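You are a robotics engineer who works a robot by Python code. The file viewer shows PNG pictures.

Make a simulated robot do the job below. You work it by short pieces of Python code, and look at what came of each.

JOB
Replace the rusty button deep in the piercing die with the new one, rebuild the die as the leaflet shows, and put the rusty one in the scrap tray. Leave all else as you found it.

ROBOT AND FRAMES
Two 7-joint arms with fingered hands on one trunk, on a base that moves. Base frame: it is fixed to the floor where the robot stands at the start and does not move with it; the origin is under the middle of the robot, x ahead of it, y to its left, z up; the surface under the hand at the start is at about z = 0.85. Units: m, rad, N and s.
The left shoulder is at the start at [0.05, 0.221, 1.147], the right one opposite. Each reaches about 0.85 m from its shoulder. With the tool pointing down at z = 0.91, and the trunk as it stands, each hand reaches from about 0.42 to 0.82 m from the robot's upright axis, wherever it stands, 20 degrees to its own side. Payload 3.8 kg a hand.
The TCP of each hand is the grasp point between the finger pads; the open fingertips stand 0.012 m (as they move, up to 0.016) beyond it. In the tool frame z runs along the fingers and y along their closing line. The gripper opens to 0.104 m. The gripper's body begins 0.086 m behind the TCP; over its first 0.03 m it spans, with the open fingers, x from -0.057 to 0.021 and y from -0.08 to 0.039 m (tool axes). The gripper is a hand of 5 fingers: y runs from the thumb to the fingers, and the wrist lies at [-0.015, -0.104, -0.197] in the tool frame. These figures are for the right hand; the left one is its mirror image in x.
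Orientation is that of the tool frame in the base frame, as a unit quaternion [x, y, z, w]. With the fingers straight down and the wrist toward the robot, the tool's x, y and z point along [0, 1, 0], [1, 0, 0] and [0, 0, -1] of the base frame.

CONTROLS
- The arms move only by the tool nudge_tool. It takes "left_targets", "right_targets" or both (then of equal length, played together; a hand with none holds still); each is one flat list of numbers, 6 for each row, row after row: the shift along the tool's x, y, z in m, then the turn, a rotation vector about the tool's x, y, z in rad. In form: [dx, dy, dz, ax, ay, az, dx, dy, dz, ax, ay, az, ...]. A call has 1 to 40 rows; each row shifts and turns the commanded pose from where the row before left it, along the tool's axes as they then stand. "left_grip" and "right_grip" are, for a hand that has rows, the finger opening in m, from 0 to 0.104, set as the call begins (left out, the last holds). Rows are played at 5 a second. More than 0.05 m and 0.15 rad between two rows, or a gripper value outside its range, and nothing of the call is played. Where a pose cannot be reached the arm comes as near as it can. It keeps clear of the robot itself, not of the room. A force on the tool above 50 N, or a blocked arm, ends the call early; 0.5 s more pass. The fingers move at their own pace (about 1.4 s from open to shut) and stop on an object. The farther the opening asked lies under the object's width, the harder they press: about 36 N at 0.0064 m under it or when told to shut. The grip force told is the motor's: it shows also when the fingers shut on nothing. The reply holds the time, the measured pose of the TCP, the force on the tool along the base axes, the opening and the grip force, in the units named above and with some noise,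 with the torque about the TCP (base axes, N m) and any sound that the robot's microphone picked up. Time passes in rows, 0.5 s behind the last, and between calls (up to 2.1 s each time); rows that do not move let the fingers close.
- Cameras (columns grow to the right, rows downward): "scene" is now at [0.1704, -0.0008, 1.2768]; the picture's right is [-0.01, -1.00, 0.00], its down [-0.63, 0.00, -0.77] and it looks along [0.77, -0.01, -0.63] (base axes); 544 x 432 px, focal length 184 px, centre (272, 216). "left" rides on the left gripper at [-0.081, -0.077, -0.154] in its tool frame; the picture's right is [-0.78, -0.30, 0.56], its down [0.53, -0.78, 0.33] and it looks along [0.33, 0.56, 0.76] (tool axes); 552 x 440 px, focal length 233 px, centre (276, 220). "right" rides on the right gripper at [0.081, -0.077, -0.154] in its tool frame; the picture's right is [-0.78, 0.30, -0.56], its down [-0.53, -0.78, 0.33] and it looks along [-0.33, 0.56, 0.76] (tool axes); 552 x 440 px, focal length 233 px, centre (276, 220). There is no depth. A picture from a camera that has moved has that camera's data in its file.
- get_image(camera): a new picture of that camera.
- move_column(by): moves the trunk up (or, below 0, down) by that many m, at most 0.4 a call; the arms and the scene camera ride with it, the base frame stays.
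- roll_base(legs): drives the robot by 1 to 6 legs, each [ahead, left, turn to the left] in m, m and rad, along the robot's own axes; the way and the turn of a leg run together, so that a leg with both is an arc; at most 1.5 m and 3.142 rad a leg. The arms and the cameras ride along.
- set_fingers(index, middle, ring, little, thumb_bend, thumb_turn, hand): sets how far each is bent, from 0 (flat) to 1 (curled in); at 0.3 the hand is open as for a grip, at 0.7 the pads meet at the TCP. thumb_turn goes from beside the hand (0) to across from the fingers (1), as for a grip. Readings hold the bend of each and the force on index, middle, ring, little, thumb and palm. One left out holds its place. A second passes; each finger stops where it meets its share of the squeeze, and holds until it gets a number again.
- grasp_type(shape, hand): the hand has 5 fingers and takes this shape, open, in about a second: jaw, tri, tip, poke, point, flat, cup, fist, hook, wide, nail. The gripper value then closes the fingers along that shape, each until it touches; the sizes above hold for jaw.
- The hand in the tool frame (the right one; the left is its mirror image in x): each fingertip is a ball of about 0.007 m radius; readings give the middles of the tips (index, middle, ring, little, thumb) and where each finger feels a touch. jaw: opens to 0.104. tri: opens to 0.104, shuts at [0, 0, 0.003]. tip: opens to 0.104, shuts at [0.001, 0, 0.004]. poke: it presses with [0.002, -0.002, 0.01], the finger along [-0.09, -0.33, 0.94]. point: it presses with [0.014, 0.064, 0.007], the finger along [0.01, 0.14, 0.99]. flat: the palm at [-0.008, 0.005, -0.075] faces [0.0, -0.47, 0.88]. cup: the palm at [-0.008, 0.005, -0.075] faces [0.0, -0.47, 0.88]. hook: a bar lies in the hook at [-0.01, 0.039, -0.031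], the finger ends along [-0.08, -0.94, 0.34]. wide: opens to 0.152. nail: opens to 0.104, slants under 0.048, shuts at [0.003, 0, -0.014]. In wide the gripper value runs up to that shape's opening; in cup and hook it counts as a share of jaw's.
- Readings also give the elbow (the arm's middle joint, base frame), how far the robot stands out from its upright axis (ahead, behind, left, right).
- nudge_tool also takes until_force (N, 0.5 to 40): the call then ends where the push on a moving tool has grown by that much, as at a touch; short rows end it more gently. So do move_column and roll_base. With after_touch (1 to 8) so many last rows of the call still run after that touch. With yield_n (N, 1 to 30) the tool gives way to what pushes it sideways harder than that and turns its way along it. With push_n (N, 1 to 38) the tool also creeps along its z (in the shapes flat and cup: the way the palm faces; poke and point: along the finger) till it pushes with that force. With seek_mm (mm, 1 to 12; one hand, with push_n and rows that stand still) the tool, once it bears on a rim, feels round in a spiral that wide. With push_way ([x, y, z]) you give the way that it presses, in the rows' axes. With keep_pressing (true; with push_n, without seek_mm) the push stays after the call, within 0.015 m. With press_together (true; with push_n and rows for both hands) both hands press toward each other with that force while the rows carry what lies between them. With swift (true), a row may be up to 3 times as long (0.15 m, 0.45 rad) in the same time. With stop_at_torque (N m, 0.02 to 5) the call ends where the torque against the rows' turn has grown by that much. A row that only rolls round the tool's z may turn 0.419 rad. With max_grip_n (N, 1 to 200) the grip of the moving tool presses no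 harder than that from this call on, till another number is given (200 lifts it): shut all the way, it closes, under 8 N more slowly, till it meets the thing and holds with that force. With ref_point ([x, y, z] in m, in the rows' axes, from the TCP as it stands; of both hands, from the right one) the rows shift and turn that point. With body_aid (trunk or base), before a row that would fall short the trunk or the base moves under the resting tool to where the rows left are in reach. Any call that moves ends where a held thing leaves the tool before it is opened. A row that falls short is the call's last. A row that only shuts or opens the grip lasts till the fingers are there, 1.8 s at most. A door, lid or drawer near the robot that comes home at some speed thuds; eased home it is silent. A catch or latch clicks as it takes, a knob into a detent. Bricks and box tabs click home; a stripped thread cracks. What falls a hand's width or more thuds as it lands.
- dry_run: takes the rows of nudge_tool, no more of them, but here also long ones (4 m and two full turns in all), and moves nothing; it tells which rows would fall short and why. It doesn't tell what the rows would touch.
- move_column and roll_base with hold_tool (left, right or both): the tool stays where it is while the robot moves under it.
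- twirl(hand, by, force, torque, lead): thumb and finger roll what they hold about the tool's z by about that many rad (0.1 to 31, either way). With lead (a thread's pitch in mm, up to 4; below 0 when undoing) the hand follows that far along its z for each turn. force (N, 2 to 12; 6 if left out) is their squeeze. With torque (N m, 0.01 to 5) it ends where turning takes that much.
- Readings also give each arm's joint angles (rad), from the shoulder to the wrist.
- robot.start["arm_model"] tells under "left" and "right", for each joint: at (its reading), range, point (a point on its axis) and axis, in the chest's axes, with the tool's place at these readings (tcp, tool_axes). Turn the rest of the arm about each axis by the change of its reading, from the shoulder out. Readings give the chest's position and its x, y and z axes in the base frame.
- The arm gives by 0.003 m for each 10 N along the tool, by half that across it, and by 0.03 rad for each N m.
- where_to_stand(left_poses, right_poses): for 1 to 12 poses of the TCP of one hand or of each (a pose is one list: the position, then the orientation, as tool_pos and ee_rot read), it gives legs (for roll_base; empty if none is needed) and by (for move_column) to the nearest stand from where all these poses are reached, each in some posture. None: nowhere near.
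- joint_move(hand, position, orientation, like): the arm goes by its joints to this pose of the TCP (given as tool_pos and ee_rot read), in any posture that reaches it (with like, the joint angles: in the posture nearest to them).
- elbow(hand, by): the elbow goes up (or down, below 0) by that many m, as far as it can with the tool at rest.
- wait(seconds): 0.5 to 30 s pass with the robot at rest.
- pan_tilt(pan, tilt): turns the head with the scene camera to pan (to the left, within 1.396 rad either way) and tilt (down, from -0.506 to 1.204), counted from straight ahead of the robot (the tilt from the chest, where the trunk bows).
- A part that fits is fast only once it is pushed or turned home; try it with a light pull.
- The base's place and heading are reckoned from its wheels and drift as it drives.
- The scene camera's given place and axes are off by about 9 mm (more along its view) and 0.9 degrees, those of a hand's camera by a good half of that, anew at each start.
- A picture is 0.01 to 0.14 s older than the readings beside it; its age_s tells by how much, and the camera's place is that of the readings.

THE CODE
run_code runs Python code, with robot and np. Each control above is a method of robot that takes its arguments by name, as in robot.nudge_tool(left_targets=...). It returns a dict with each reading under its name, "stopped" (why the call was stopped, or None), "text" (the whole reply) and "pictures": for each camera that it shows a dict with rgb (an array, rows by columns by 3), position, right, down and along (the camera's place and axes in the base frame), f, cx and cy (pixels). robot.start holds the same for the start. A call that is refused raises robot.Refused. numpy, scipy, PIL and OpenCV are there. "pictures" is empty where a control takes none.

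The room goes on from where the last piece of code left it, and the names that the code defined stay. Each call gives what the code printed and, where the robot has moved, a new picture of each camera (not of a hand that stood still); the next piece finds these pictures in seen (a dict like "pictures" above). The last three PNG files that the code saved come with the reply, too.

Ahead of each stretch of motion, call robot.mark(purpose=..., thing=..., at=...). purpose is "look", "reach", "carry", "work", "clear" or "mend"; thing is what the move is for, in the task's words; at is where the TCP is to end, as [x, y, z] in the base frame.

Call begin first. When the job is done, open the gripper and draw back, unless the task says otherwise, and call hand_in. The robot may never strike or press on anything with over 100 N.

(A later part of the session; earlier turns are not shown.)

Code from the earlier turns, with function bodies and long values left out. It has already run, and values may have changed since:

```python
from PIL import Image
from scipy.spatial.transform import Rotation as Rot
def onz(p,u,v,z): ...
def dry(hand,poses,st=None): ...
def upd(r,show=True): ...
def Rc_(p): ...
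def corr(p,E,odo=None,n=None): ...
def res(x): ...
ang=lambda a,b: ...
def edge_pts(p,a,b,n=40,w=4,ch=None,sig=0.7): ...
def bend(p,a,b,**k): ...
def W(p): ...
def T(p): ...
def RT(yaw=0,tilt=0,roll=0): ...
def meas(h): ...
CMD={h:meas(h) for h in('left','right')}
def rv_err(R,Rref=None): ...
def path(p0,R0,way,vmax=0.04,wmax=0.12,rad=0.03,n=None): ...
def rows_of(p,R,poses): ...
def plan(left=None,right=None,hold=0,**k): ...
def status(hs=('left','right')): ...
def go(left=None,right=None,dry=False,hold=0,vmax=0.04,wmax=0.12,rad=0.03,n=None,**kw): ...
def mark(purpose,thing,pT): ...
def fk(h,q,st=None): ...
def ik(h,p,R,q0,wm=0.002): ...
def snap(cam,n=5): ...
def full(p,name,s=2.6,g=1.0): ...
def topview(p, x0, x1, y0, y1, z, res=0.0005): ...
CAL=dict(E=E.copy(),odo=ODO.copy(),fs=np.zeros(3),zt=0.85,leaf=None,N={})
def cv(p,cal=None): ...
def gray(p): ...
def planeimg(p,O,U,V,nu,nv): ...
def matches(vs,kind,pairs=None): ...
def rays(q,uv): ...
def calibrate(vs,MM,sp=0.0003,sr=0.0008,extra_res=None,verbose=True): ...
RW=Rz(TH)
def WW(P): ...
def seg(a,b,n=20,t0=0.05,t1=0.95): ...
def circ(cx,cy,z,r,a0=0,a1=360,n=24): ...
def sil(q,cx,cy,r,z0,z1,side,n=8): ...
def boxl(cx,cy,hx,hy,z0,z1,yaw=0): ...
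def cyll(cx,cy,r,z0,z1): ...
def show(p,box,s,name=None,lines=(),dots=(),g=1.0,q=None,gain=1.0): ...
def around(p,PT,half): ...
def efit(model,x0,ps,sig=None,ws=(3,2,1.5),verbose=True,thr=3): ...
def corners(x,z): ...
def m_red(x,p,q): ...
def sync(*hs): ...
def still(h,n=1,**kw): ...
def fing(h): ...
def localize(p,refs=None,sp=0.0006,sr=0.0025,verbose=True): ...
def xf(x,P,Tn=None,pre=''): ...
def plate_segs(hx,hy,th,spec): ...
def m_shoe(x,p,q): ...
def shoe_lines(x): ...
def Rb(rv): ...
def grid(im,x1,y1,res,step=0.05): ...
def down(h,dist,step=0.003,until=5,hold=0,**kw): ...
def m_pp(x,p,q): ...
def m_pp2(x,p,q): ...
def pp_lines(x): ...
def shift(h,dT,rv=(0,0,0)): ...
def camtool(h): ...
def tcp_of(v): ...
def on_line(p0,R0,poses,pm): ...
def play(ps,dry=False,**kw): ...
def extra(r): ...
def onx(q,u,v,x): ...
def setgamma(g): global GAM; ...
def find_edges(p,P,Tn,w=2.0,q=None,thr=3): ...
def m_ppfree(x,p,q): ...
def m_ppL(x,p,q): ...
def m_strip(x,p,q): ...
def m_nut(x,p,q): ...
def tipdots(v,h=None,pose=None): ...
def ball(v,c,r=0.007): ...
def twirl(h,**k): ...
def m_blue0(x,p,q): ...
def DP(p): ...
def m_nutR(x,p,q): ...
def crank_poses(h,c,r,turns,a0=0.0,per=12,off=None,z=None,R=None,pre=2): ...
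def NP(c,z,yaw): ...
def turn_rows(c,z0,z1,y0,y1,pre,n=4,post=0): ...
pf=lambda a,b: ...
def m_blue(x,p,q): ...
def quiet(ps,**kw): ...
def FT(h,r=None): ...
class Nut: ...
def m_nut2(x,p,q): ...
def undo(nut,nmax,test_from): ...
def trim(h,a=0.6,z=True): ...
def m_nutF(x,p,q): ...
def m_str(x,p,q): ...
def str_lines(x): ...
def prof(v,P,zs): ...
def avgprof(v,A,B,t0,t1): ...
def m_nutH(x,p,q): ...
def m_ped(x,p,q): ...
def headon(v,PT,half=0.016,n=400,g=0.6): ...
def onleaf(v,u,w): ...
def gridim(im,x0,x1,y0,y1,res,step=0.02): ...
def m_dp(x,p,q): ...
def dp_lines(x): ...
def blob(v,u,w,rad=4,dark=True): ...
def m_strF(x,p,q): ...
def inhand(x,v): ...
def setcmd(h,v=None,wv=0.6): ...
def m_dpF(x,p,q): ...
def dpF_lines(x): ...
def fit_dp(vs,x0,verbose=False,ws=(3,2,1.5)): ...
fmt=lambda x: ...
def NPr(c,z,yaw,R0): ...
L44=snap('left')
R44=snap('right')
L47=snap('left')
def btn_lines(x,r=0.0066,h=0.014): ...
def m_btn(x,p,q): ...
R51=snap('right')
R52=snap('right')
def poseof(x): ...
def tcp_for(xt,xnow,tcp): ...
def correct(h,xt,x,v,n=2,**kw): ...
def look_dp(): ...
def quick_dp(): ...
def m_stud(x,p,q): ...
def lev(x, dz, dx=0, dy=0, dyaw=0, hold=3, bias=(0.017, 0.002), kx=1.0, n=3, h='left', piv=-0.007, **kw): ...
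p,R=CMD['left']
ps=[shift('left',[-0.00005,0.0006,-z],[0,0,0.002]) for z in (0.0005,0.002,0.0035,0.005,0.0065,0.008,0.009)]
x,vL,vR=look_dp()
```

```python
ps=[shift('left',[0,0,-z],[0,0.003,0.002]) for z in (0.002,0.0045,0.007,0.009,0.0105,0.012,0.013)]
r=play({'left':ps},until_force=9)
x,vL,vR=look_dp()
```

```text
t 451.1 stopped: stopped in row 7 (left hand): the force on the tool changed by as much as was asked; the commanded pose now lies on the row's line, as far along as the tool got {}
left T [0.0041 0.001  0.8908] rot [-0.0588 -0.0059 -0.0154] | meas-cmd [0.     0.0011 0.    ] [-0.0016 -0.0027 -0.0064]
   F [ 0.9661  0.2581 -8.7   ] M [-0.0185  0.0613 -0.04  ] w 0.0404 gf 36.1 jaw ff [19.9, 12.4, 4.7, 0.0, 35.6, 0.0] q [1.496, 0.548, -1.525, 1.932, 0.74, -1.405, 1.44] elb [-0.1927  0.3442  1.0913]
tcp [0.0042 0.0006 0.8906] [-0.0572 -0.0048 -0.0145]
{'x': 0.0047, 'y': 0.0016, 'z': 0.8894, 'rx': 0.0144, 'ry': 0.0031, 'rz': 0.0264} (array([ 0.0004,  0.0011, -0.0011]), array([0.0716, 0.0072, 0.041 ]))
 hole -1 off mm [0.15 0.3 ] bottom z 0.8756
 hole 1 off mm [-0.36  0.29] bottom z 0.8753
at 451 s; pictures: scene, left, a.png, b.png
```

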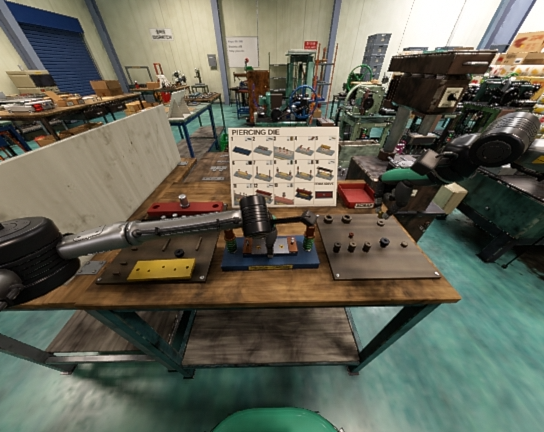

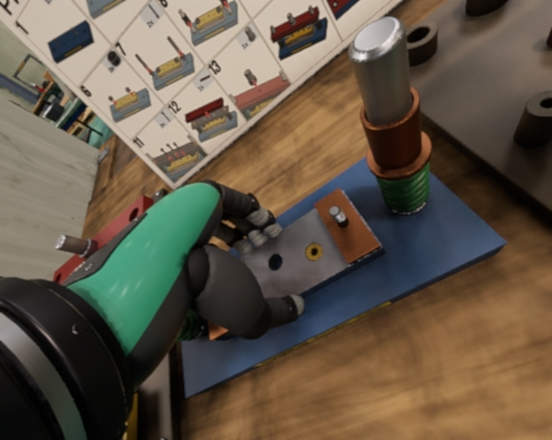

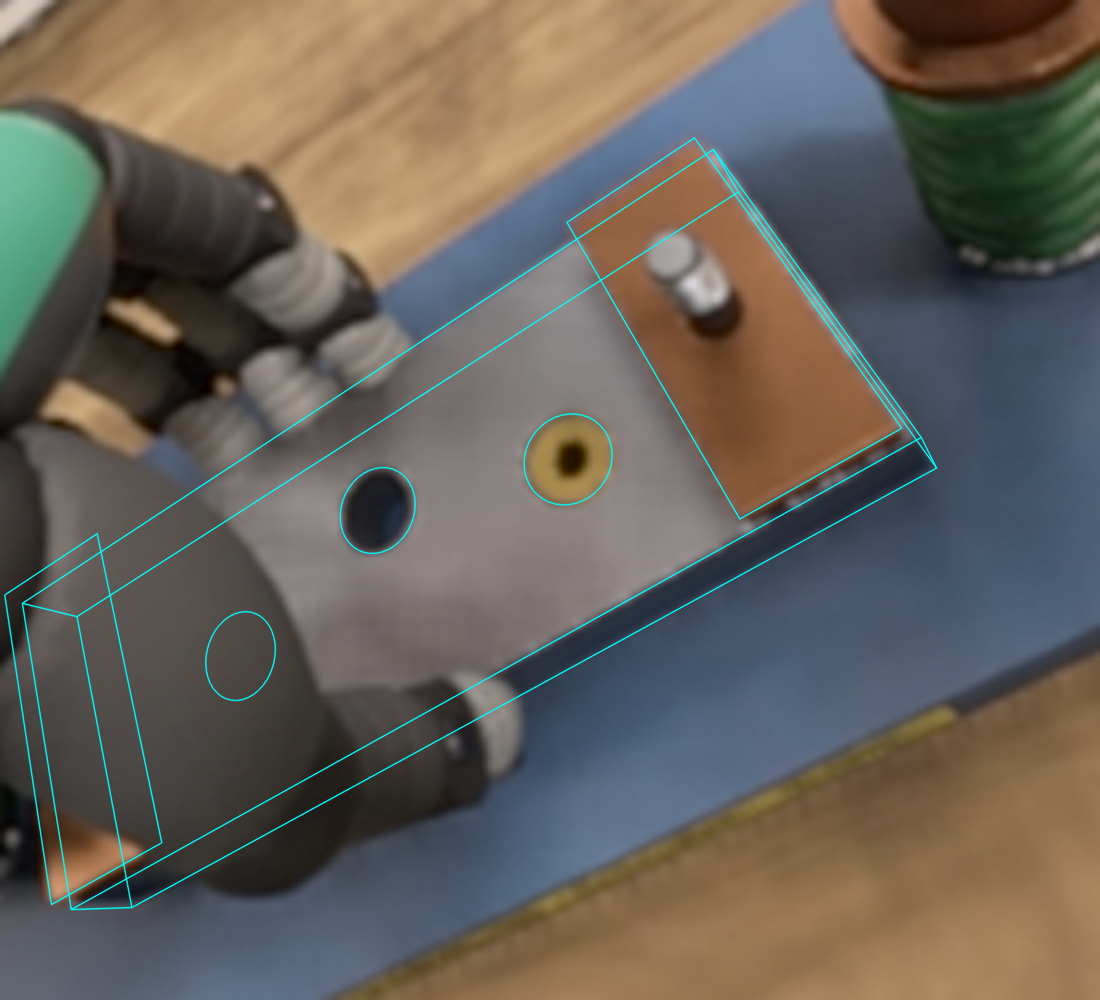

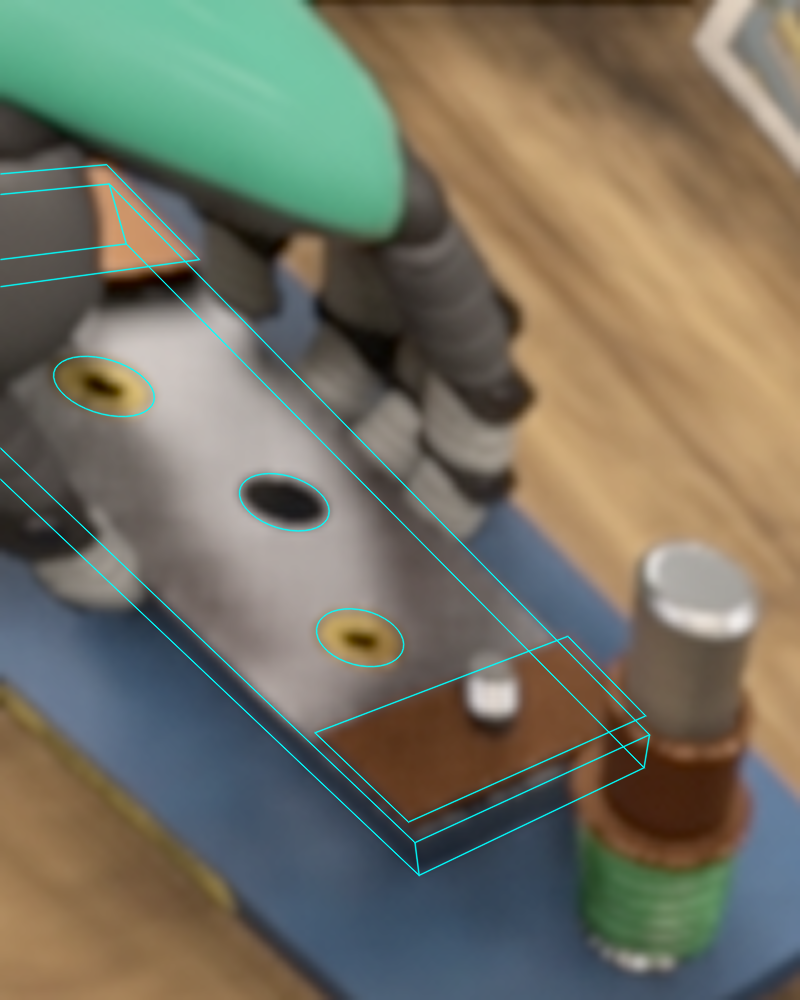

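```python
mark('clear','grey die plate',[-0.003,0.268,1.025])
play({'left':[shift('left',[0,0,-0.0012])]})
p0=T(CMD['left'][0]); R0=CMD['left'][1]
wp=[(W([p0[0],p0[1],0.93]),R0),NP((0.004,0.0),1.0,-0.02),NP((0.004,0.04),1.034,-0.04),NP((0.0,0.20),1.034,-0.24),NP((-0.003,0.268),1.025,-0.35)]
ps=[CMD['left']]*3+path(*CMD['left'],wp,vmax=0.04,wmax=0.1,rad=0.02)
r=play({'left':ps},left_grip=0.068)
L55=snap('left'); R55=snap('right'); localize(L55); localize(R55)
def m_hole(x,p,q): return [circ(x['x'],x['y'],x['z'],x['r'],0,360,28)]
HO,pts=efit(m_hole,dict(x=0.0097,y=0.0017,z=0.8891,r=0.0068),[L55,R55],ws=(2,1.5,1.2))
hl=[circ(HO['x'],HO['y'],HO['z'],HO['r'],0,359.9,40)[0]]
show(L55,(420,20,552,190),6,'a.png',g=0.7,lines=hl,dots=pts[0])
show(R55,(0,20,150,190),6,'b.png',g=0.7,lines=hl,dots=pts[1])
```

```text
t 451.6 stopped: None {}
left T [0.0041 0.001  0.8906] rot [-0.0588 -0.0059 -0.0137] | meas-cmd [0.     0.0011 0.001 ] [-0.0016 -0.0027 -0.0048]
   F [ 0.8733  0.2955 -5.7   ] M [ 0.0019  0.0316 -0.02  ] w 0.0404 gf 36.0 jaw ff [19.9, 12.3, 4.7, 0.0, 35.9, 0.1] q [1.496, 0.548, -1.525, 1.932, 0.738, -1.403, 1.44] elb [-0.1936  0.3441  1.09  ]
t 457.3 stopped: None {}
left T [-0.0022  0.2679  1.026 ] rot [-0.0033 -0.0095 -0.3485] | meas-cmd [ 0.0008 -0.0001  0.001 ] [-0.0049 -0.0087  0.0015]
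   F [-0.1493 -0.3711  0.    ] M [-0.0093  0.0037  0.01  ] w 0.0701 gf 0.0 jaw ff [0.0, 0.0, 0.0, 0.0, 0.0, 0.0] q [1.517, 1.356, -1.136, 2.039, 1.429, -1.187, 0.353] elb [-0.3614  0.4993  1.1454]
loc left 589 620 dpos [ 0.0013 -0.0012 -0.0004] drot [-0.0004  0.0004  0.0002] rms 0.42
loc right 576 801 dpos [0.0004 0.0002 0.0008] drot [0.0003 0.0011 0.0006] rms 0.41
edges [(28, 28), (28, 28)] med px 0.1 {'x': (0.00955, 7e-05), 'y': (0.002, 7e-05), 'z': (0.88944, 0.0001), 'r': (0.00651, 5e-05)}
at 457 s; pictures: scene, left, a.png, b.png
```

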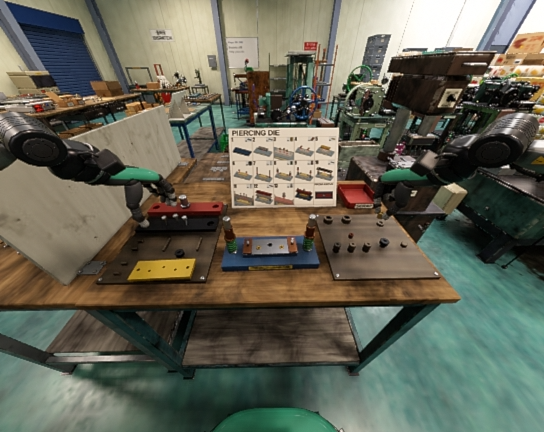

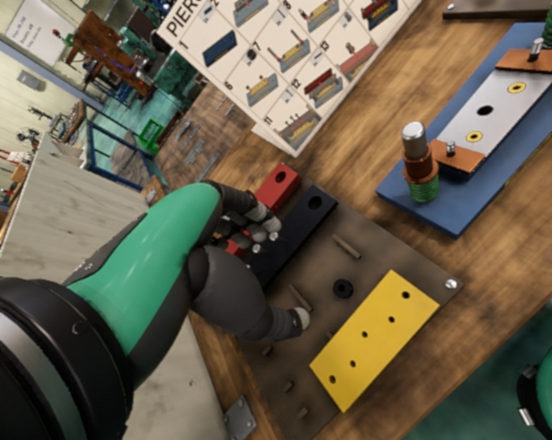

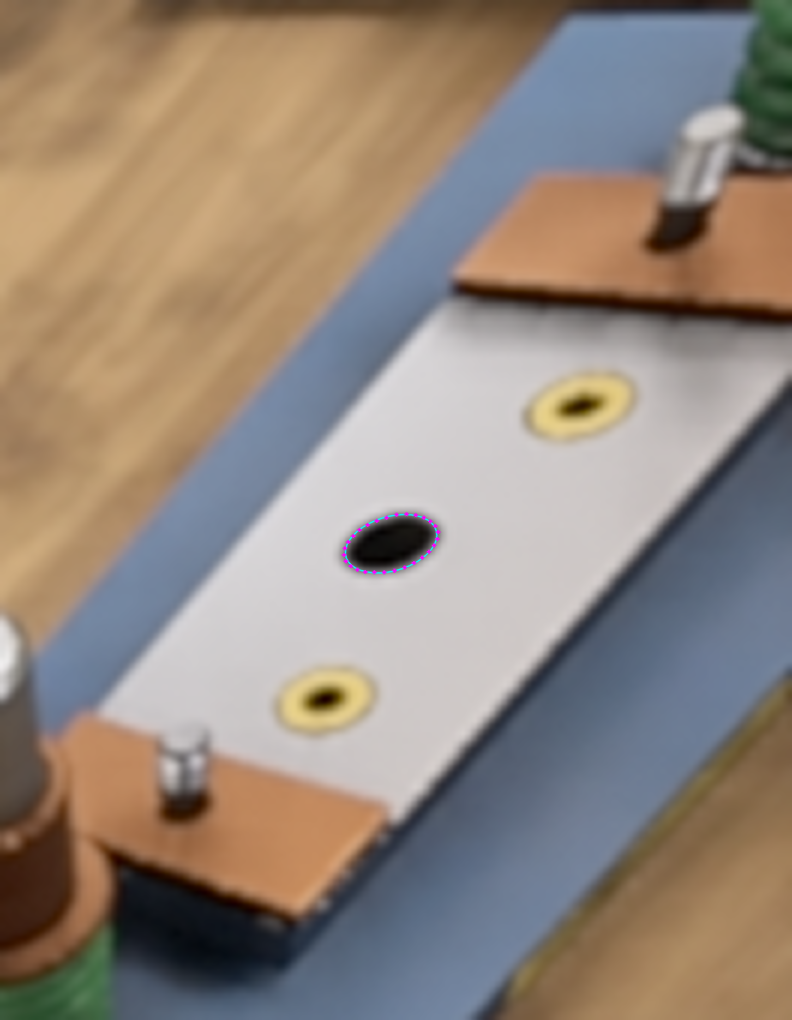

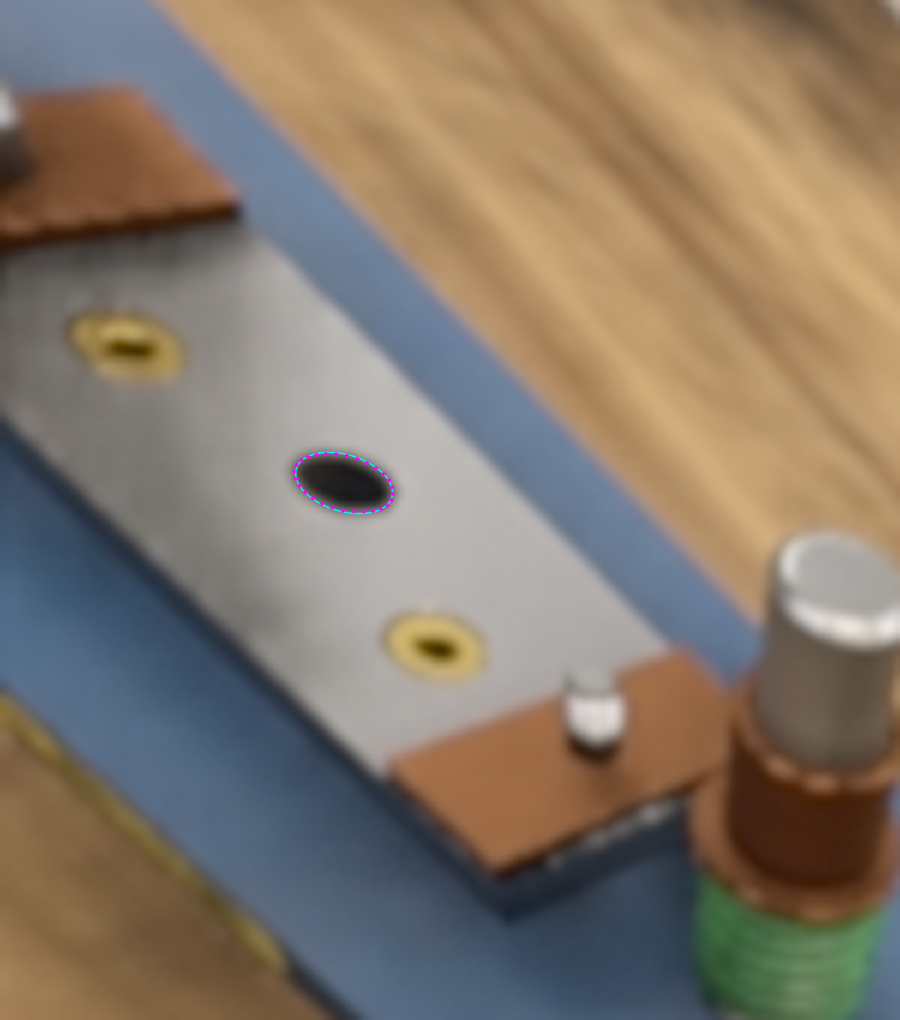

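```python
u,w=blob(R51,277.7,267.9,rad=2.6); print(u,w,blob(R52,277.6,267.9,rad=2.6),blob(R55,277.6,267.9,rad=2.6))
p,R=tcp_of(R51); BT=R.T@(onz(cv(R51),277.6,268.0,0.8761)-p); print('top in tool',BT)
BH=0.0141
Rg=RT(0.45); foot=BT+[0,0,BH]
g=W([HO['x'],HO['y'],HO['z']+0.006])-Rg@foot; gT=T(g); print(gT)
mark('carry','new button',[gT[0],gT[1],gT[2]-0.010])
CMD['right']=tcp_of(R55)
wp=[NP((0.0,-0.17),1.032,0.36),NP((0.008,-0.03),1.032,0.43),NP(gT[:2],0.98,0.45),NP(gT[:2],gT[2],0.45)]
go(right=wp,dry=True)
r=go(right=wp,rad=0.04,vmax=0.03)
fing('right')
R56=snap('right',8); L56=snap('left',8); localize(R56); localize(L56); p,R=tcp_of(R56); print(T(p),rv_err(R))
c=T(p+R@BT); xb=dict(x=c[0],y=c[1],z=c[2],rx=0,ry=0,rz=0); print(c)
a=[show(R56,(248,243,308,303),10,g=0.6,lines=L) for L in ([],hl+btn_lines(xb))]
b=[show(L56,around(L56,[0.0096,0.002,0.898],30),10,g=0.6,lines=L) for L in ([],hl+btn_lines(xb))]
Image.fromarray(np.vstack([np.hstack(a),np.hstack(b)])).save('a.png')
```

```text
277.5809928001869 267.6074688621652 (np.float64(277.2915155063153), np.float64(267.70086543613354)) (np.float64(276.87083367582954), np.float64(267.7124561744911))
top in tool [0.001  0.0021 0.0033]
[0.0081 0.0002 0.9128]
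11 rows: every row is in reach
t 461.5 stopped: None {}
right T [ 0.0104 -0.0013  0.9122] rot [0.0005 0.0028 0.4456] | meas-cmd [ 0.0023 -0.0015 -0.0006] [-0.0001  0.0028 -0.0044]
   F [-0.3146  0.5577  0.9   ] M [0.0056 0.0408 0.01  ] w 0.0065 gf 10.3 tip ff [9.4, 0.0, 0.1, 0.1, 9.4, 0.1] q [1.604, 0.604, -1.56, 1.894, -2.187, 1.14, -2.178] elb [-0.1962 -0.3678  1.1166]
tips [[0.0005, 0.0112, 0.0038], [-0.0082, -0.0021, -0.0596], [-0.0246, -0.0052, -0.0657], [-0.0368, -0.0054, -0.0697], [0.0019, -0.0116, 0.0022]] touch [[0.0007, 0.0068, 0.0045], None, None, None, [0.0029, -0.0058, 0.0028]] bend [0.66, 1.0, 1.0, 1.0, 0.67, 1.0]
loc right 297 888 dpos [-0.0009 -0.001   0.0007] drot [-0.0036  0.0003  0.0004] rms 0.46
loc left 469 610 dpos [ 0.0019 -0.0016  0.0001] drot [-0.0002  0.0016  0.0003] rms 0.46
[ 0.0091 -0.0011  0.913 ] [0.0018 0.002  0.445 ]
[0.0106 0.0006 0.9098]
at 462 s; pictures: scene, right, a.png
```

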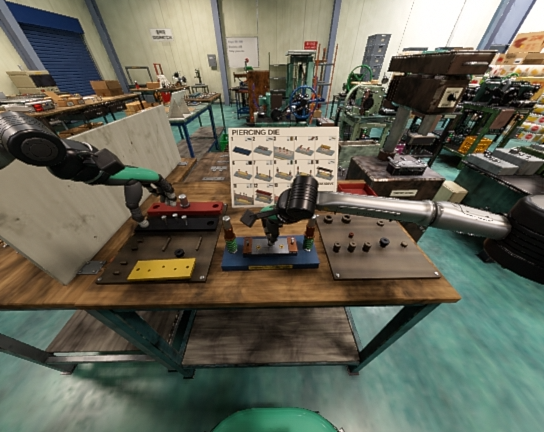

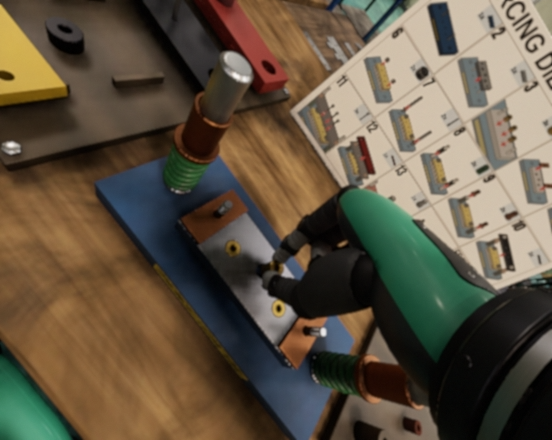

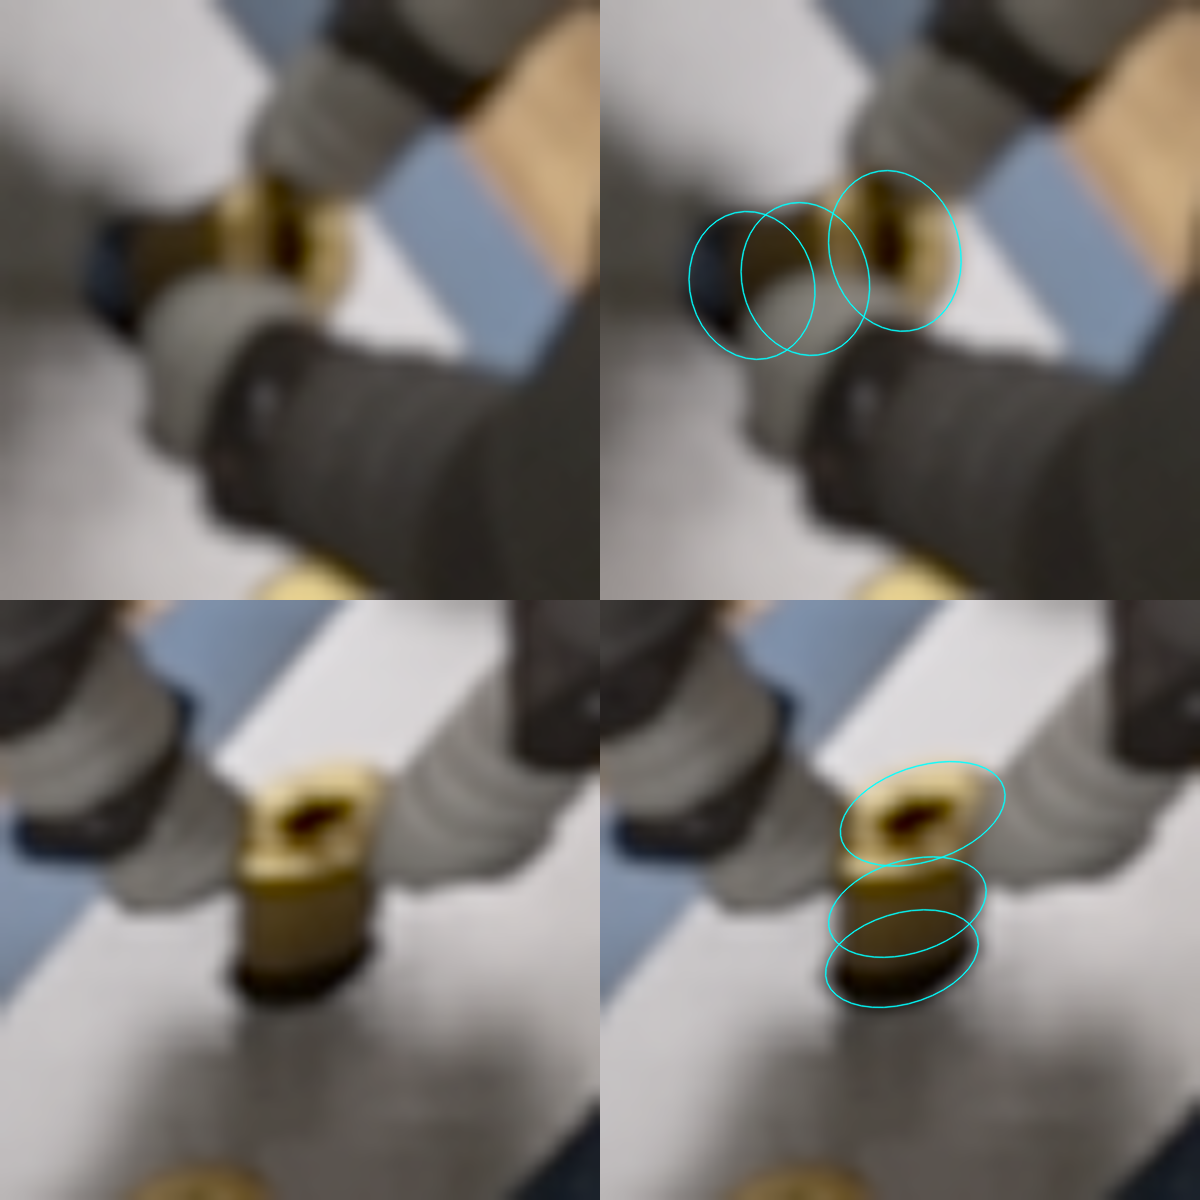

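```python
bxL=around(L56,[0.0096,0.002,0.898],18); print(bxL)
a=show(L56,bxL,16,g=0.45); b=show(R56,(254,251,290,287),16,g=0.45)
c_=show(L44,around(L44,[0.0096,0.002,0.882],18),16,g=0.45); d_=show(R52,(254,251,290,287),16,g=0.45)
Image.fromarray(np.vstack([np.hstack([a,b]),np.hstack([c_,d_])])).save('a.png')
S56=snap('scene',8); show(S56,(252,228,292,258),24,'b.png',g=0.6,lines=hl)
```

```text
(467, 86, 503, 122)
at 462 s; pictures: a.png, b.png
```

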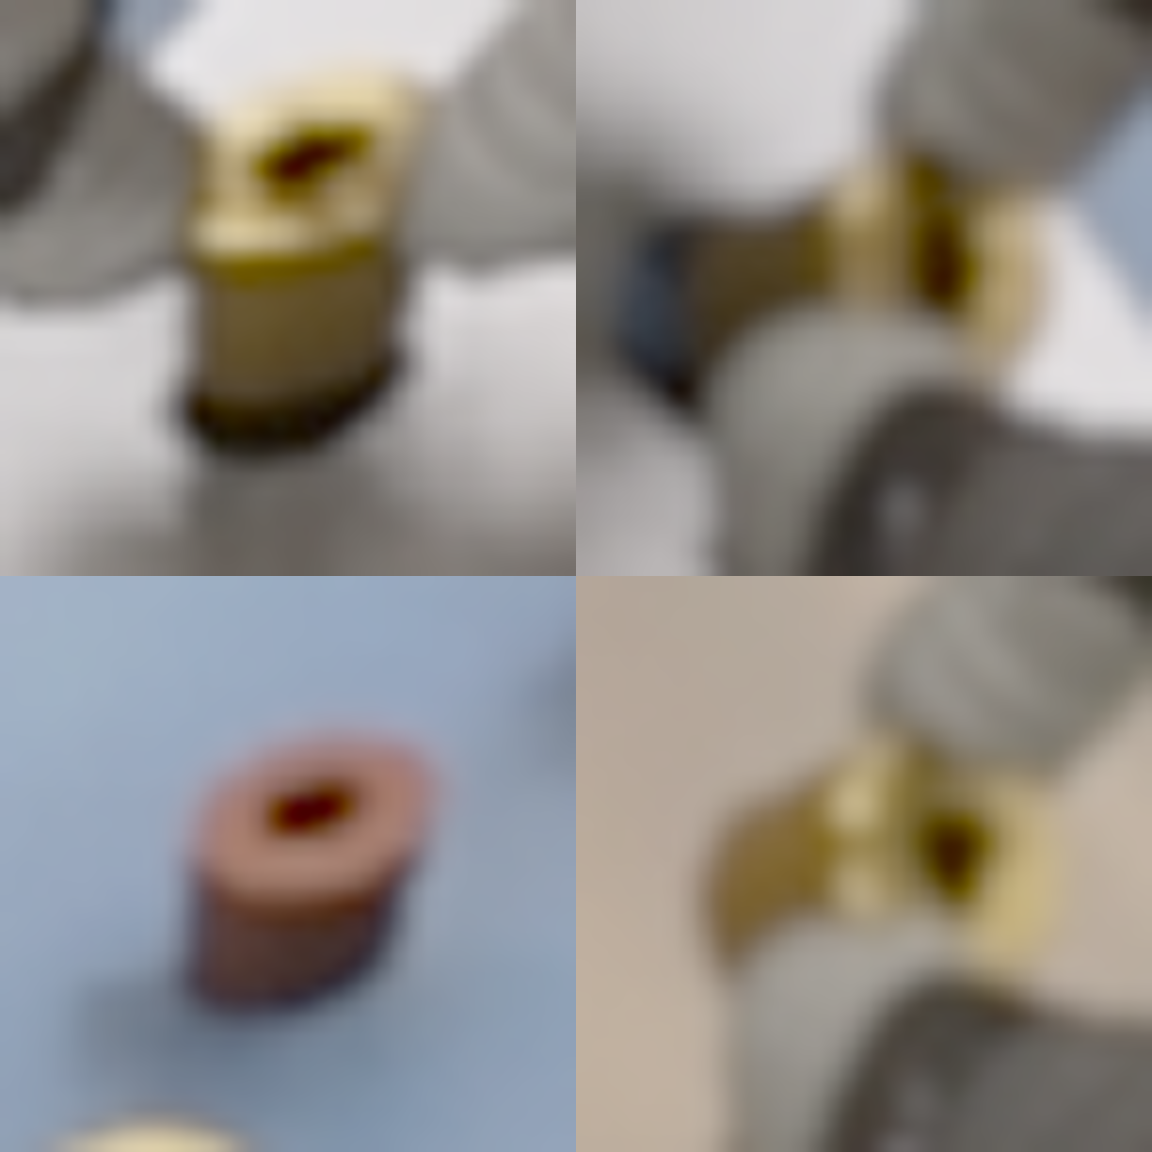

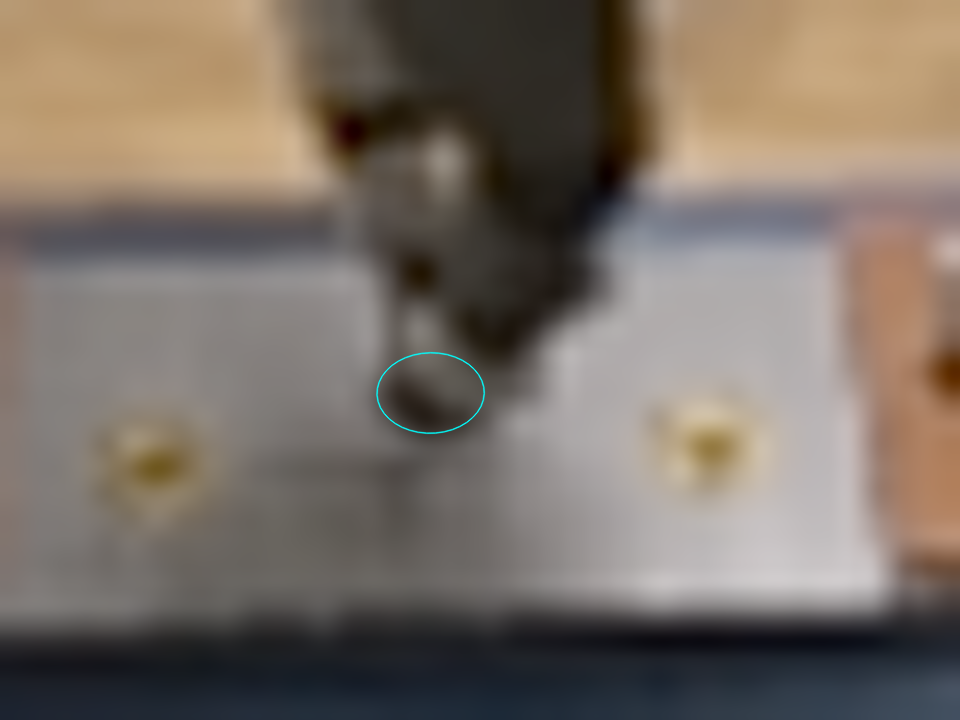

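```python
def lin(v,gain=2.5):
    q=dict(v); q['f32']=255*gain*(v['f32']/255)**2.2; q['orig']=v
    if id(v) in CAL['N']: CAL['N'][id(q)]=CAL['N'][id(v)]
    KEEP.append(q); return q
KEEP=[]
def m_up(x,p,q):
    L=[]
    for k in ('a','b'):
        cx,cy=x[k+'x'],x[k+'y']; o=T(q['position']); a=np.degrees(np.arctan2(o[1]-cy,o[0]-cx))
        L+=[circ(cx,cy,x['z'],x['rt'],0,360,24),circ(cx,cy,x['z0'],x['r'],a-70,a+70,12),sil(q,cx,cy,x['r'],0.877,0.884,1,5),sil(q,cx,cy,x['r'],0.877,0.884,-1,5)]
    return L
vs=[lin(v) for v in (L44,R44,L47,R52)]
UP,pts=efit(m_up,dict(ax=0.0011,ay=-0.0314,bx=-0.001,by=0.0338,z=0.889,z0=0.875,rt=0.0066,r=0.0064),vs,ws=(2,1.5,1.2),thr=1)
HO2,pts=efit(m_hole,dict(x=0.0097,y=0.0017,z=0.8891,r=0.0068),[lin(L55),lin(R55)],ws=(2,1.5,1.2))
```

```text
edges [(86, 92), (86, 92), (87, 92), (85, 92)] med px 0.14 {'ax': (0.00048, 4e-05), 'ay': (-0.03157, 5e-05), 'bx': (-0.00083, 4e-05), 'by': (0.03459, 4e-05), 'z': (0.88892, 6e-05), 'z0': (0.87409, 0.0001), 'rt': (0.00697, 3e-05), 'r': (0.00659, 4e-05)}
edges [(28, 28), (28, 28)] med px 0.1 {'x': (0.00955, 7e-05), 'y': (0.002, 7e-05), 'z': (0.88944, 0.0001), 'r': (0.00651, 5e-05)}
at 462 s; pictures: none, as the robot has not moved
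```

```python
print(GAM)
def lin(v,gain=2.5):
    q=dict(v); q.pop('sp',None); q['f32']=255*(gain*(v['f32']/255)**2.2)**(1/GAM); q['orig']=v
    if id(v) in CAL['N']: CAL['N'][id(q)]=CAL['N'][id(v)]
    KEEP.append(q); return q
vs=[lin(v) for v in (L44,R44,L47,R52)]
UP,pts=efit(m_up,dict(ax=0.0011,ay=-0.0314,bx=-0.001,by=0.0338,z=0.889,z0=0.875,rt=0.0066,r=0.0064),vs,ws=(2,1.5,1.2),thr=1)
HO2,pts=efit(m_hole,dict(x=0.0097,y=0.0017,z=0.8891,r=0.0068),[lin(L55),lin(R55)],ws=(2,1.5,1.2))
```

```text
1.05
edges [(84, 92), (84, 92), (85, 92), (81, 92)] med px 0.1 {'ax': (0.00047, 4e-05), 'ay': (-0.03165, 4e-05), 'bx': (-0.00085, 4e-05), 'by': (0.03459, 4e-05), 'z': (0.88906, 6e-05), 'z0': (0.87385, 0.0001), 'rt': (0.00661, 3e-05), 'r': (0.00699, 4e-05)}
edges [(28, 28), (28, 28)] med px 0.05 {'x': (0.00959, 6e-05), 'y': (0.00201, 6e-05), 'z': (0.88943, 9e-05), 'r': (0.00716, 4e-05)}
at 462 s; pictures: none, as the robot has not moved
```

```python
def m_held(x,p,q):
    r,h,rt=0.0069,0.015,0.0066
    Rx=Rot.from_rotvec([x['rx'],x['ry'],0]).as_matrix(); t=np.array([x['x'],x['y'],x['z']])
    o=Rx.T@(T(q['position'])-t); a=np.degrees(np.arctan2(o[1],o[0])); qq=dict(position=W(o))
    if p['cam']=='left':
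        L=[circ(0,0,0,rt,a+130,a+230,10),circ(0,0,0,rt,a-50,a+50,10),circ(0,0,0,0.0029,0,360,12),sil(qq,0,0,r,-0.012,-0.008,1,4),sil(qq,0,0,r,-0.012,-0.008,-1,4),circ(0,0,-h,r,a-50,a+50,12)]
    else:
        L=[circ(0,0,0,rt,a+140,a+200,8),circ(0,0,0,rt,a-60,a-10,8),circ(0,0,-h,r,a-60,a+0,10),sil(qq,0,0,r,-0.013,-0.003,-1,8)]
    return [(P@Rx.T+t,Tn@Rx.T) for P,Tn in L]
def held_lines(x): return [xf(dict(x,rz=0),l) for l in cyll(0,0,0.0069,-0.015,0)]
def look_btn(x0,vL=None,vR=None):
    if vL is None:
        vR=snap('right',10); vL=snap('left',10); localize(vR,verbose=False); localize(vL,verbose=False)
    vs=[lin(vL,4),lin(vR,4)]
    x,pts=efit(m_held,x0,vs,sig=dict(x=.002,y=.002,z=.002,rx=.15,ry=.15),ws=(2,1.5,1.2),thr=0.8)
    ft=xf(dict(x,rz=0),np.array([[0,0,-0.015]]))[0]; print('foot',ft,'off mm',((ft-[HO['x'],HO['y'],HO['z']])*1000).round(2))
    hl=[circ(HO['x'],HO['y'],HO['z'],0.0071,0,359.9,40)[0]]
    bxL=around(vL,[0.0096,0.002,0.897],18)
    a=[show(vL,bxL,16,g=0.45),show(vR,(254,251,290,287),16,g=0.45)]
    b=[show(vL,bxL,16,g=0.45,lines=hl+held_lines(x),dots=pts[0]),show(vR,(254,251,290,287),16,g=0.45,lines=hl+held_lines(x),dots=pts[1])]
    Image.fromarray(np.vstack([np.hstack(a),np.hstack(b)])).save('a.png')
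    return x,vL,vR
xb,_,_=look_btn(dict(x=0.0106,y=0.0012,z=0.9098,rx=0.0,ry=0.0),L56,R56)
```

```text
edges [(42, 52), (16, 34)] med px 0.17 {'x': (0.01051, 0.00017), 'y': (0.00204, 0.00028), 'z': (0.91077, 0.00037), 'rx': (-0.09352, 0.01247), 'ry': (0.04125, 0.0141)}
foot [0.0099 0.0006 0.8959] off mm [ 0.34 -1.36  6.41]
at 462 s; pictures: a.png
```

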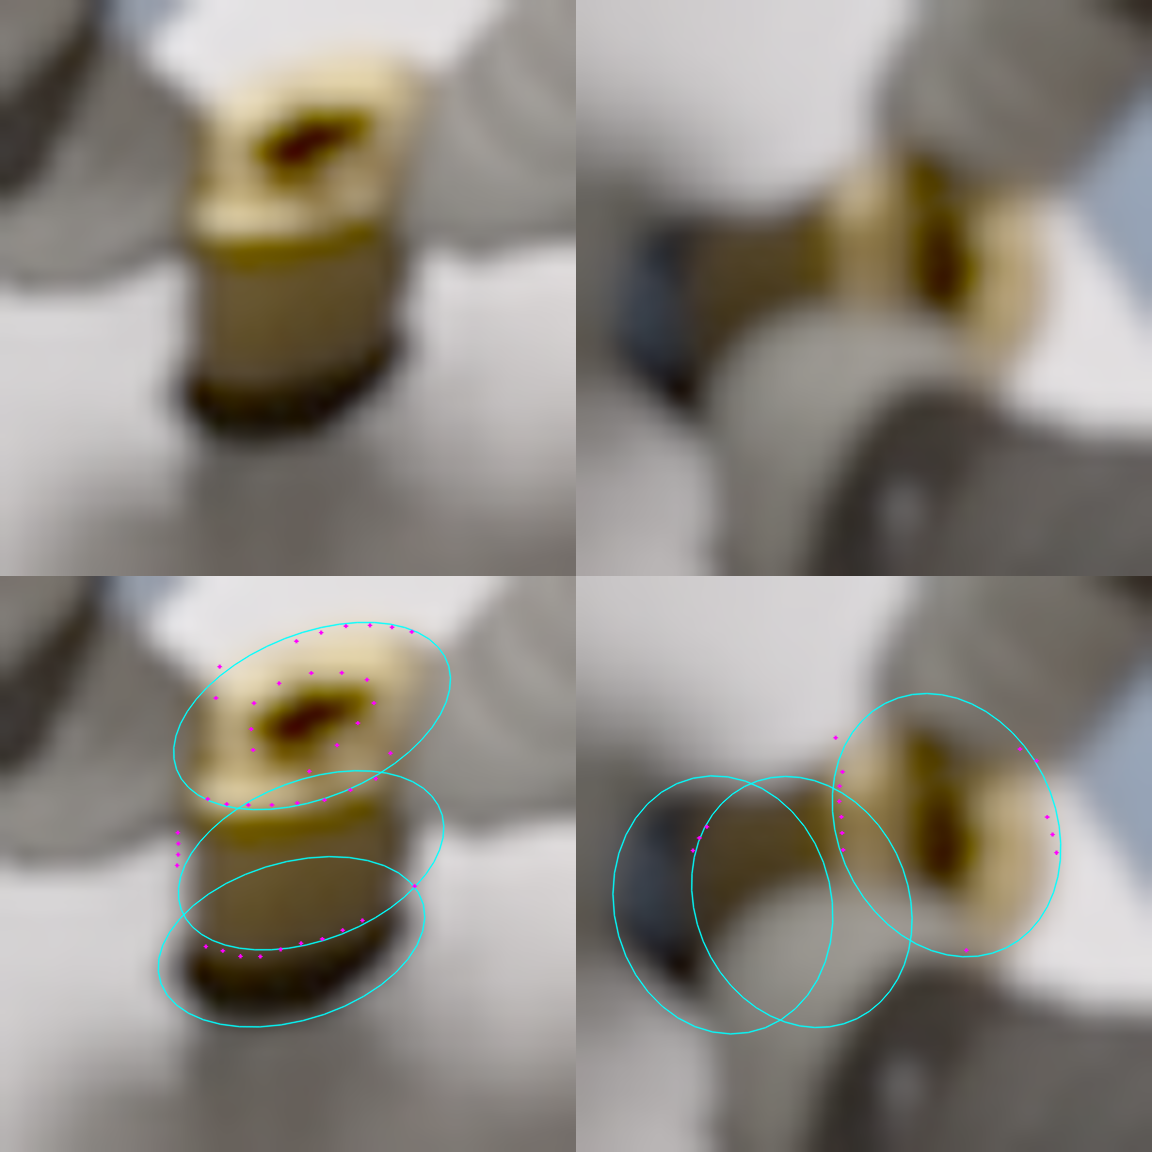

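```python
def lin(v,gain=2.5,e=1.6):
    q=dict(v); q.pop('sp',None); q['f32']=255*(gain*(v['f32']/255)**e)**(1/GAM); q['orig']=v
    if id(v) in CAL['N']: CAL['N'][id(q)]=CAL['N'][id(v)]
    KEEP.append(q); return q
vs=[lin(v) for v in (L44,R44,L47,R52)]
UP,pts=efit(m_up,dict(ax=0.0011,ay=-0.0314,bx=-0.001,by=0.0338,z=0.889,z0=0.875,rt=0.0066,r=0.0064),vs,ws=(2,1.5,1.2),thr=1)
HO2,pts=efit(m_hole,dict(x=0.0097,y=0.0017,z=0.8891,r=0.0068),[lin(L55),lin(R55)],ws=(2,1.5,1.2))
def m_held(x,p,q):
    r,h,rt=x['r'],0.0149,0.0068
    Rx=Rot.from_rotvec([x['rx'],x['ry'],0]).as_matrix(); t=np.array([x['x'],x['y'],x['z']])
    o=Rx.T@(T(q['position'])-t); a=np.degrees(np.arctan2(o[1],o[0])); qq=dict(position=W(o))
    if p['cam']=='left':
        L=[circ(0,0,0,rt,a+130,a+230,10),circ(0,0,0,rt,a-50,a+50,10),circ(0,0,0,x['ri'],0,360,12),sil(qq,0,0,r,-0.0145,-0.010,1,6),sil(qq,0,0,r,-0.0145,-0.010,-1,6),circ(0,0,-h,0.0067,a-50,a+50,12)]
    else:
        L=[circ(0,0,0,rt,a+140,a+200,8),circ(0,0,0,rt,a-60,a-10,8),circ(0,0,-h,0.0067,a-60,a+0,10),sil(qq,0,0,r,-0.013,-0.003,-1,8)]
    return [(P@Rx.T+t,Tn@Rx.T) for P,Tn in L]
def look_btn(x0,vL=None,vR=None,sz=0.0003):
    if vL is None:
        vR=snap('right',10); vL=snap('left',10); localize(vR,verbose=False); localize(vL,verbose=False)
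    p,R=tcp_of(vR); x0=dict(x0,z=T(p)[2]-0.0025,r=0.0066,ri=0.0028); print('tcp',T(p),rv_err(R))
    vs=[lin(vL,4),lin(vR,4)]
    x,pts=efit(m_held,x0,vs,sig=dict(x=.002,y=.002,z=sz,rx=.1,ry=.1,r=.0003,ri=.0005),ws=(2.2,1.8,1.5),thr=0.8)
    ft=xf(dict(x,rz=0),np.array([[0,0,-0.0149]]))[0]; print('foot',ft,'off mm',((ft-[HO['x'],HO['y'],HO['z']])*1000).round(2))
    hl=[circ(HO['x'],HO['y'],HO['z'],0.0069,0,359.9,40)[0]]
    bxL=around(vL,[0.0096,0.002,0.897],18)
    a=[show(vL,bxL,16,g=0.45),show(vR,(254,251,290,287),16,g=0.45)]
    b=[show(vL,bxL,16,g=0.45,lines=hl+held_lines(x),dots=pts[0]),show(vR,(254,251,290,287),16,g=0.45,lines=hl+held_lines(x),dots=pts[1])]
    Image.fromarray(np.vstack([np.hstack(a),np.hstack(b)])).save('a.png')
    return x,vL,vR
xb,_,_=look_btn(dict(x=0.0106,y=0.0015,rx=0.0,ry=0.0),L56,R56)
```

```text
edges [(84, 92), (84, 92), (86, 92), (81, 92)] med px 0.12 {'ax': (0.00047, 4e-05), 'ay': (-0.03162, 4e-05), 'bx': (-0.00084, 4e-05), 'by': (0.0346, 4e-05), 'z': (0.88903, 6e-05), 'z0': (0.87396, 0.0001), 'rt': (0.00677, 3e-05), 'r': (0.00681, 4e-05)}
edges [(28, 28), (28, 28)] med px 0.05 {'x': (0.00959, 6e-05), 'y': (0.00201, 6e-05), 'z': (0.88942, 9e-05), 'r': (0.00691, 4e-05)}
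tcp [ 0.0091 -0.0011  0.913 ] [0.0018 0.002  0.445 ]
edges [(46, 56), (24, 34)] med px 0.18 {'x': (0.0106, 0.00014), 'y': (0.00237, 0.00016), 'rx': (-0.05029, 0.0108), 'ry': (0.04582, 0.01148), 'z': (0.91085, 0.00022), 'r': (0.00633, 8e-05), 'ri': (0.00329, 0.00014)}
foot [0.0099 0.0016 0.896 ] off mm [ 0.37 -0.37  6.54]
at 462 s; pictures: a.png
```

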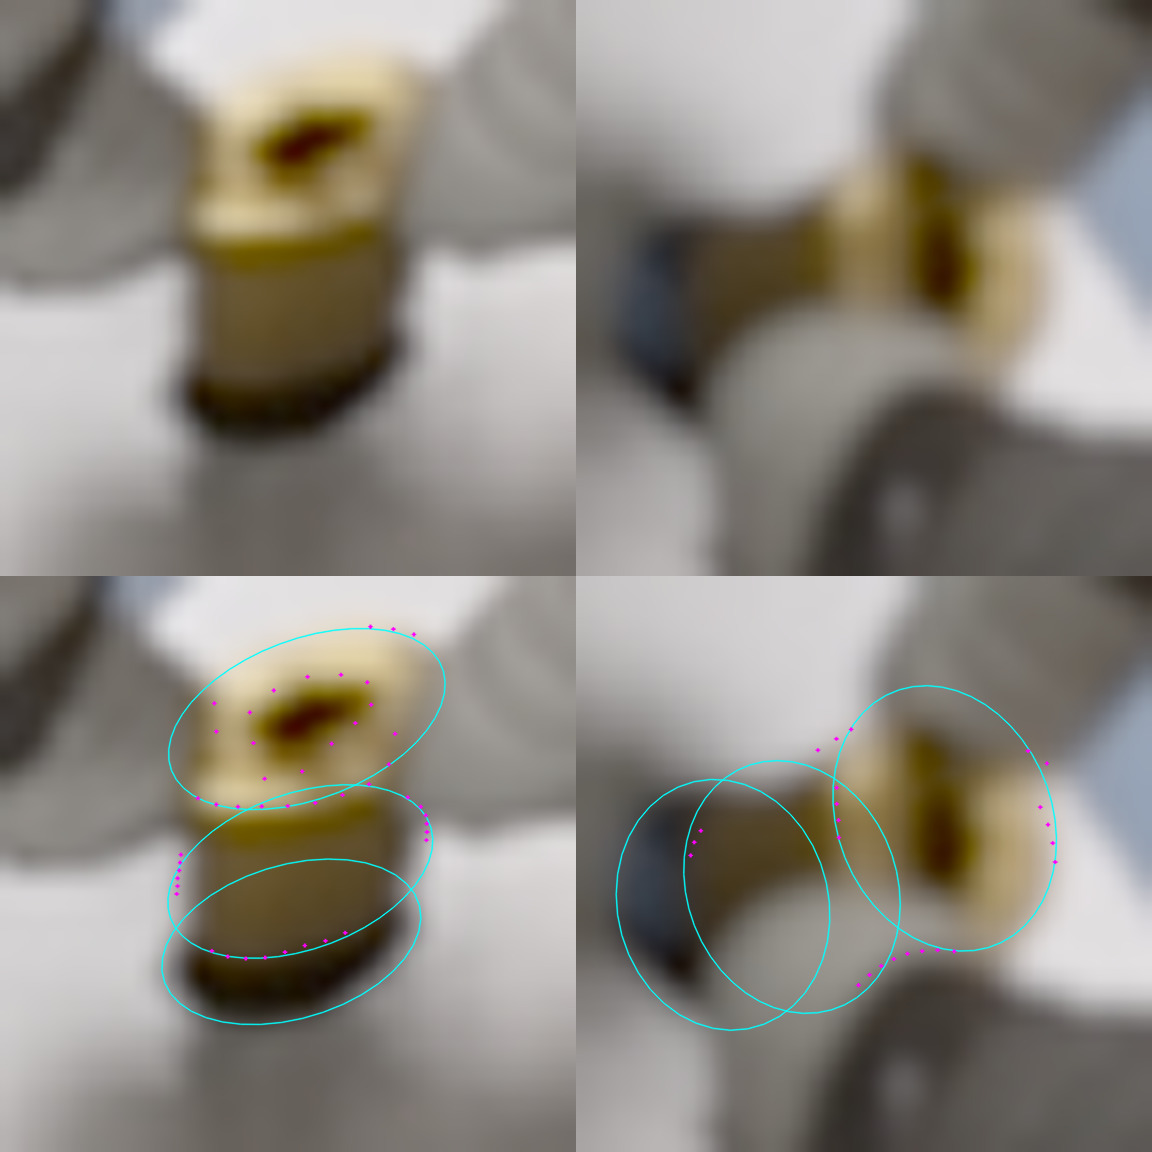

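```python
def m_held(x,p,q):
    r,h,rt=x['r'],0.0149,0.0068
    Rx=Rot.from_rotvec([x['rx'],x['ry'],0]).as_matrix(); t=np.array([x['x'],x['y'],x['z']])
    o=Rx.T@(T(q['position'])-t); a=np.degrees(np.arctan2(o[1],o[0])); qq=dict(position=W(o))
    if p['cam']=='left':
        L=[circ(0,0,0,rt,a+150,a+210,8),circ(0,0,0,rt,a-50,a+50,10),circ(0,0,0,x['ri'],0,360,12),sil(qq,0,0,r,-0.0145,-0.010,1,6),sil(qq,0,0,r,-0.0145,-0.010,-1,6),circ(0,0,-h,0.0067,a-50,a+50,12)]
    else:
        L=[circ(0,0,0,rt,a+140,a+200,8),circ(0,0,0,rt,a-60,a-10,8),circ(0,0,-h,0.0067,a-50,a+10,10),sil(qq,0,0,r,-0.013,-0.006,1,6)]
    return [(P@Rx.T+t,Tn@Rx.T) for P,Tn in L]
xb,_,_=look_btn(dict(x=0.0106,y=0.002,rx=0.0,ry=0.0),L56,R56)
```

```text
tcp [ 0.0091 -0.0011  0.913 ] [0.0018 0.002  0.445 ]
edges [(45, 54), (22, 32)] med px 0.14 {'x': (0.01066, 0.00013), 'y': (0.00191, 0.00016), 'rx': (-0.05342, 0.01065), 'ry': (0.03776, 0.01072), 'z': (0.91042, 0.0002), 'r': (0.0064, 8e-05), 'ri': (0.00319, 0.00013)}
foot [0.0101 0.0011 0.8956] off mm [ 0.55 -0.88  6.11]
at 462 s; pictures: a.png
```

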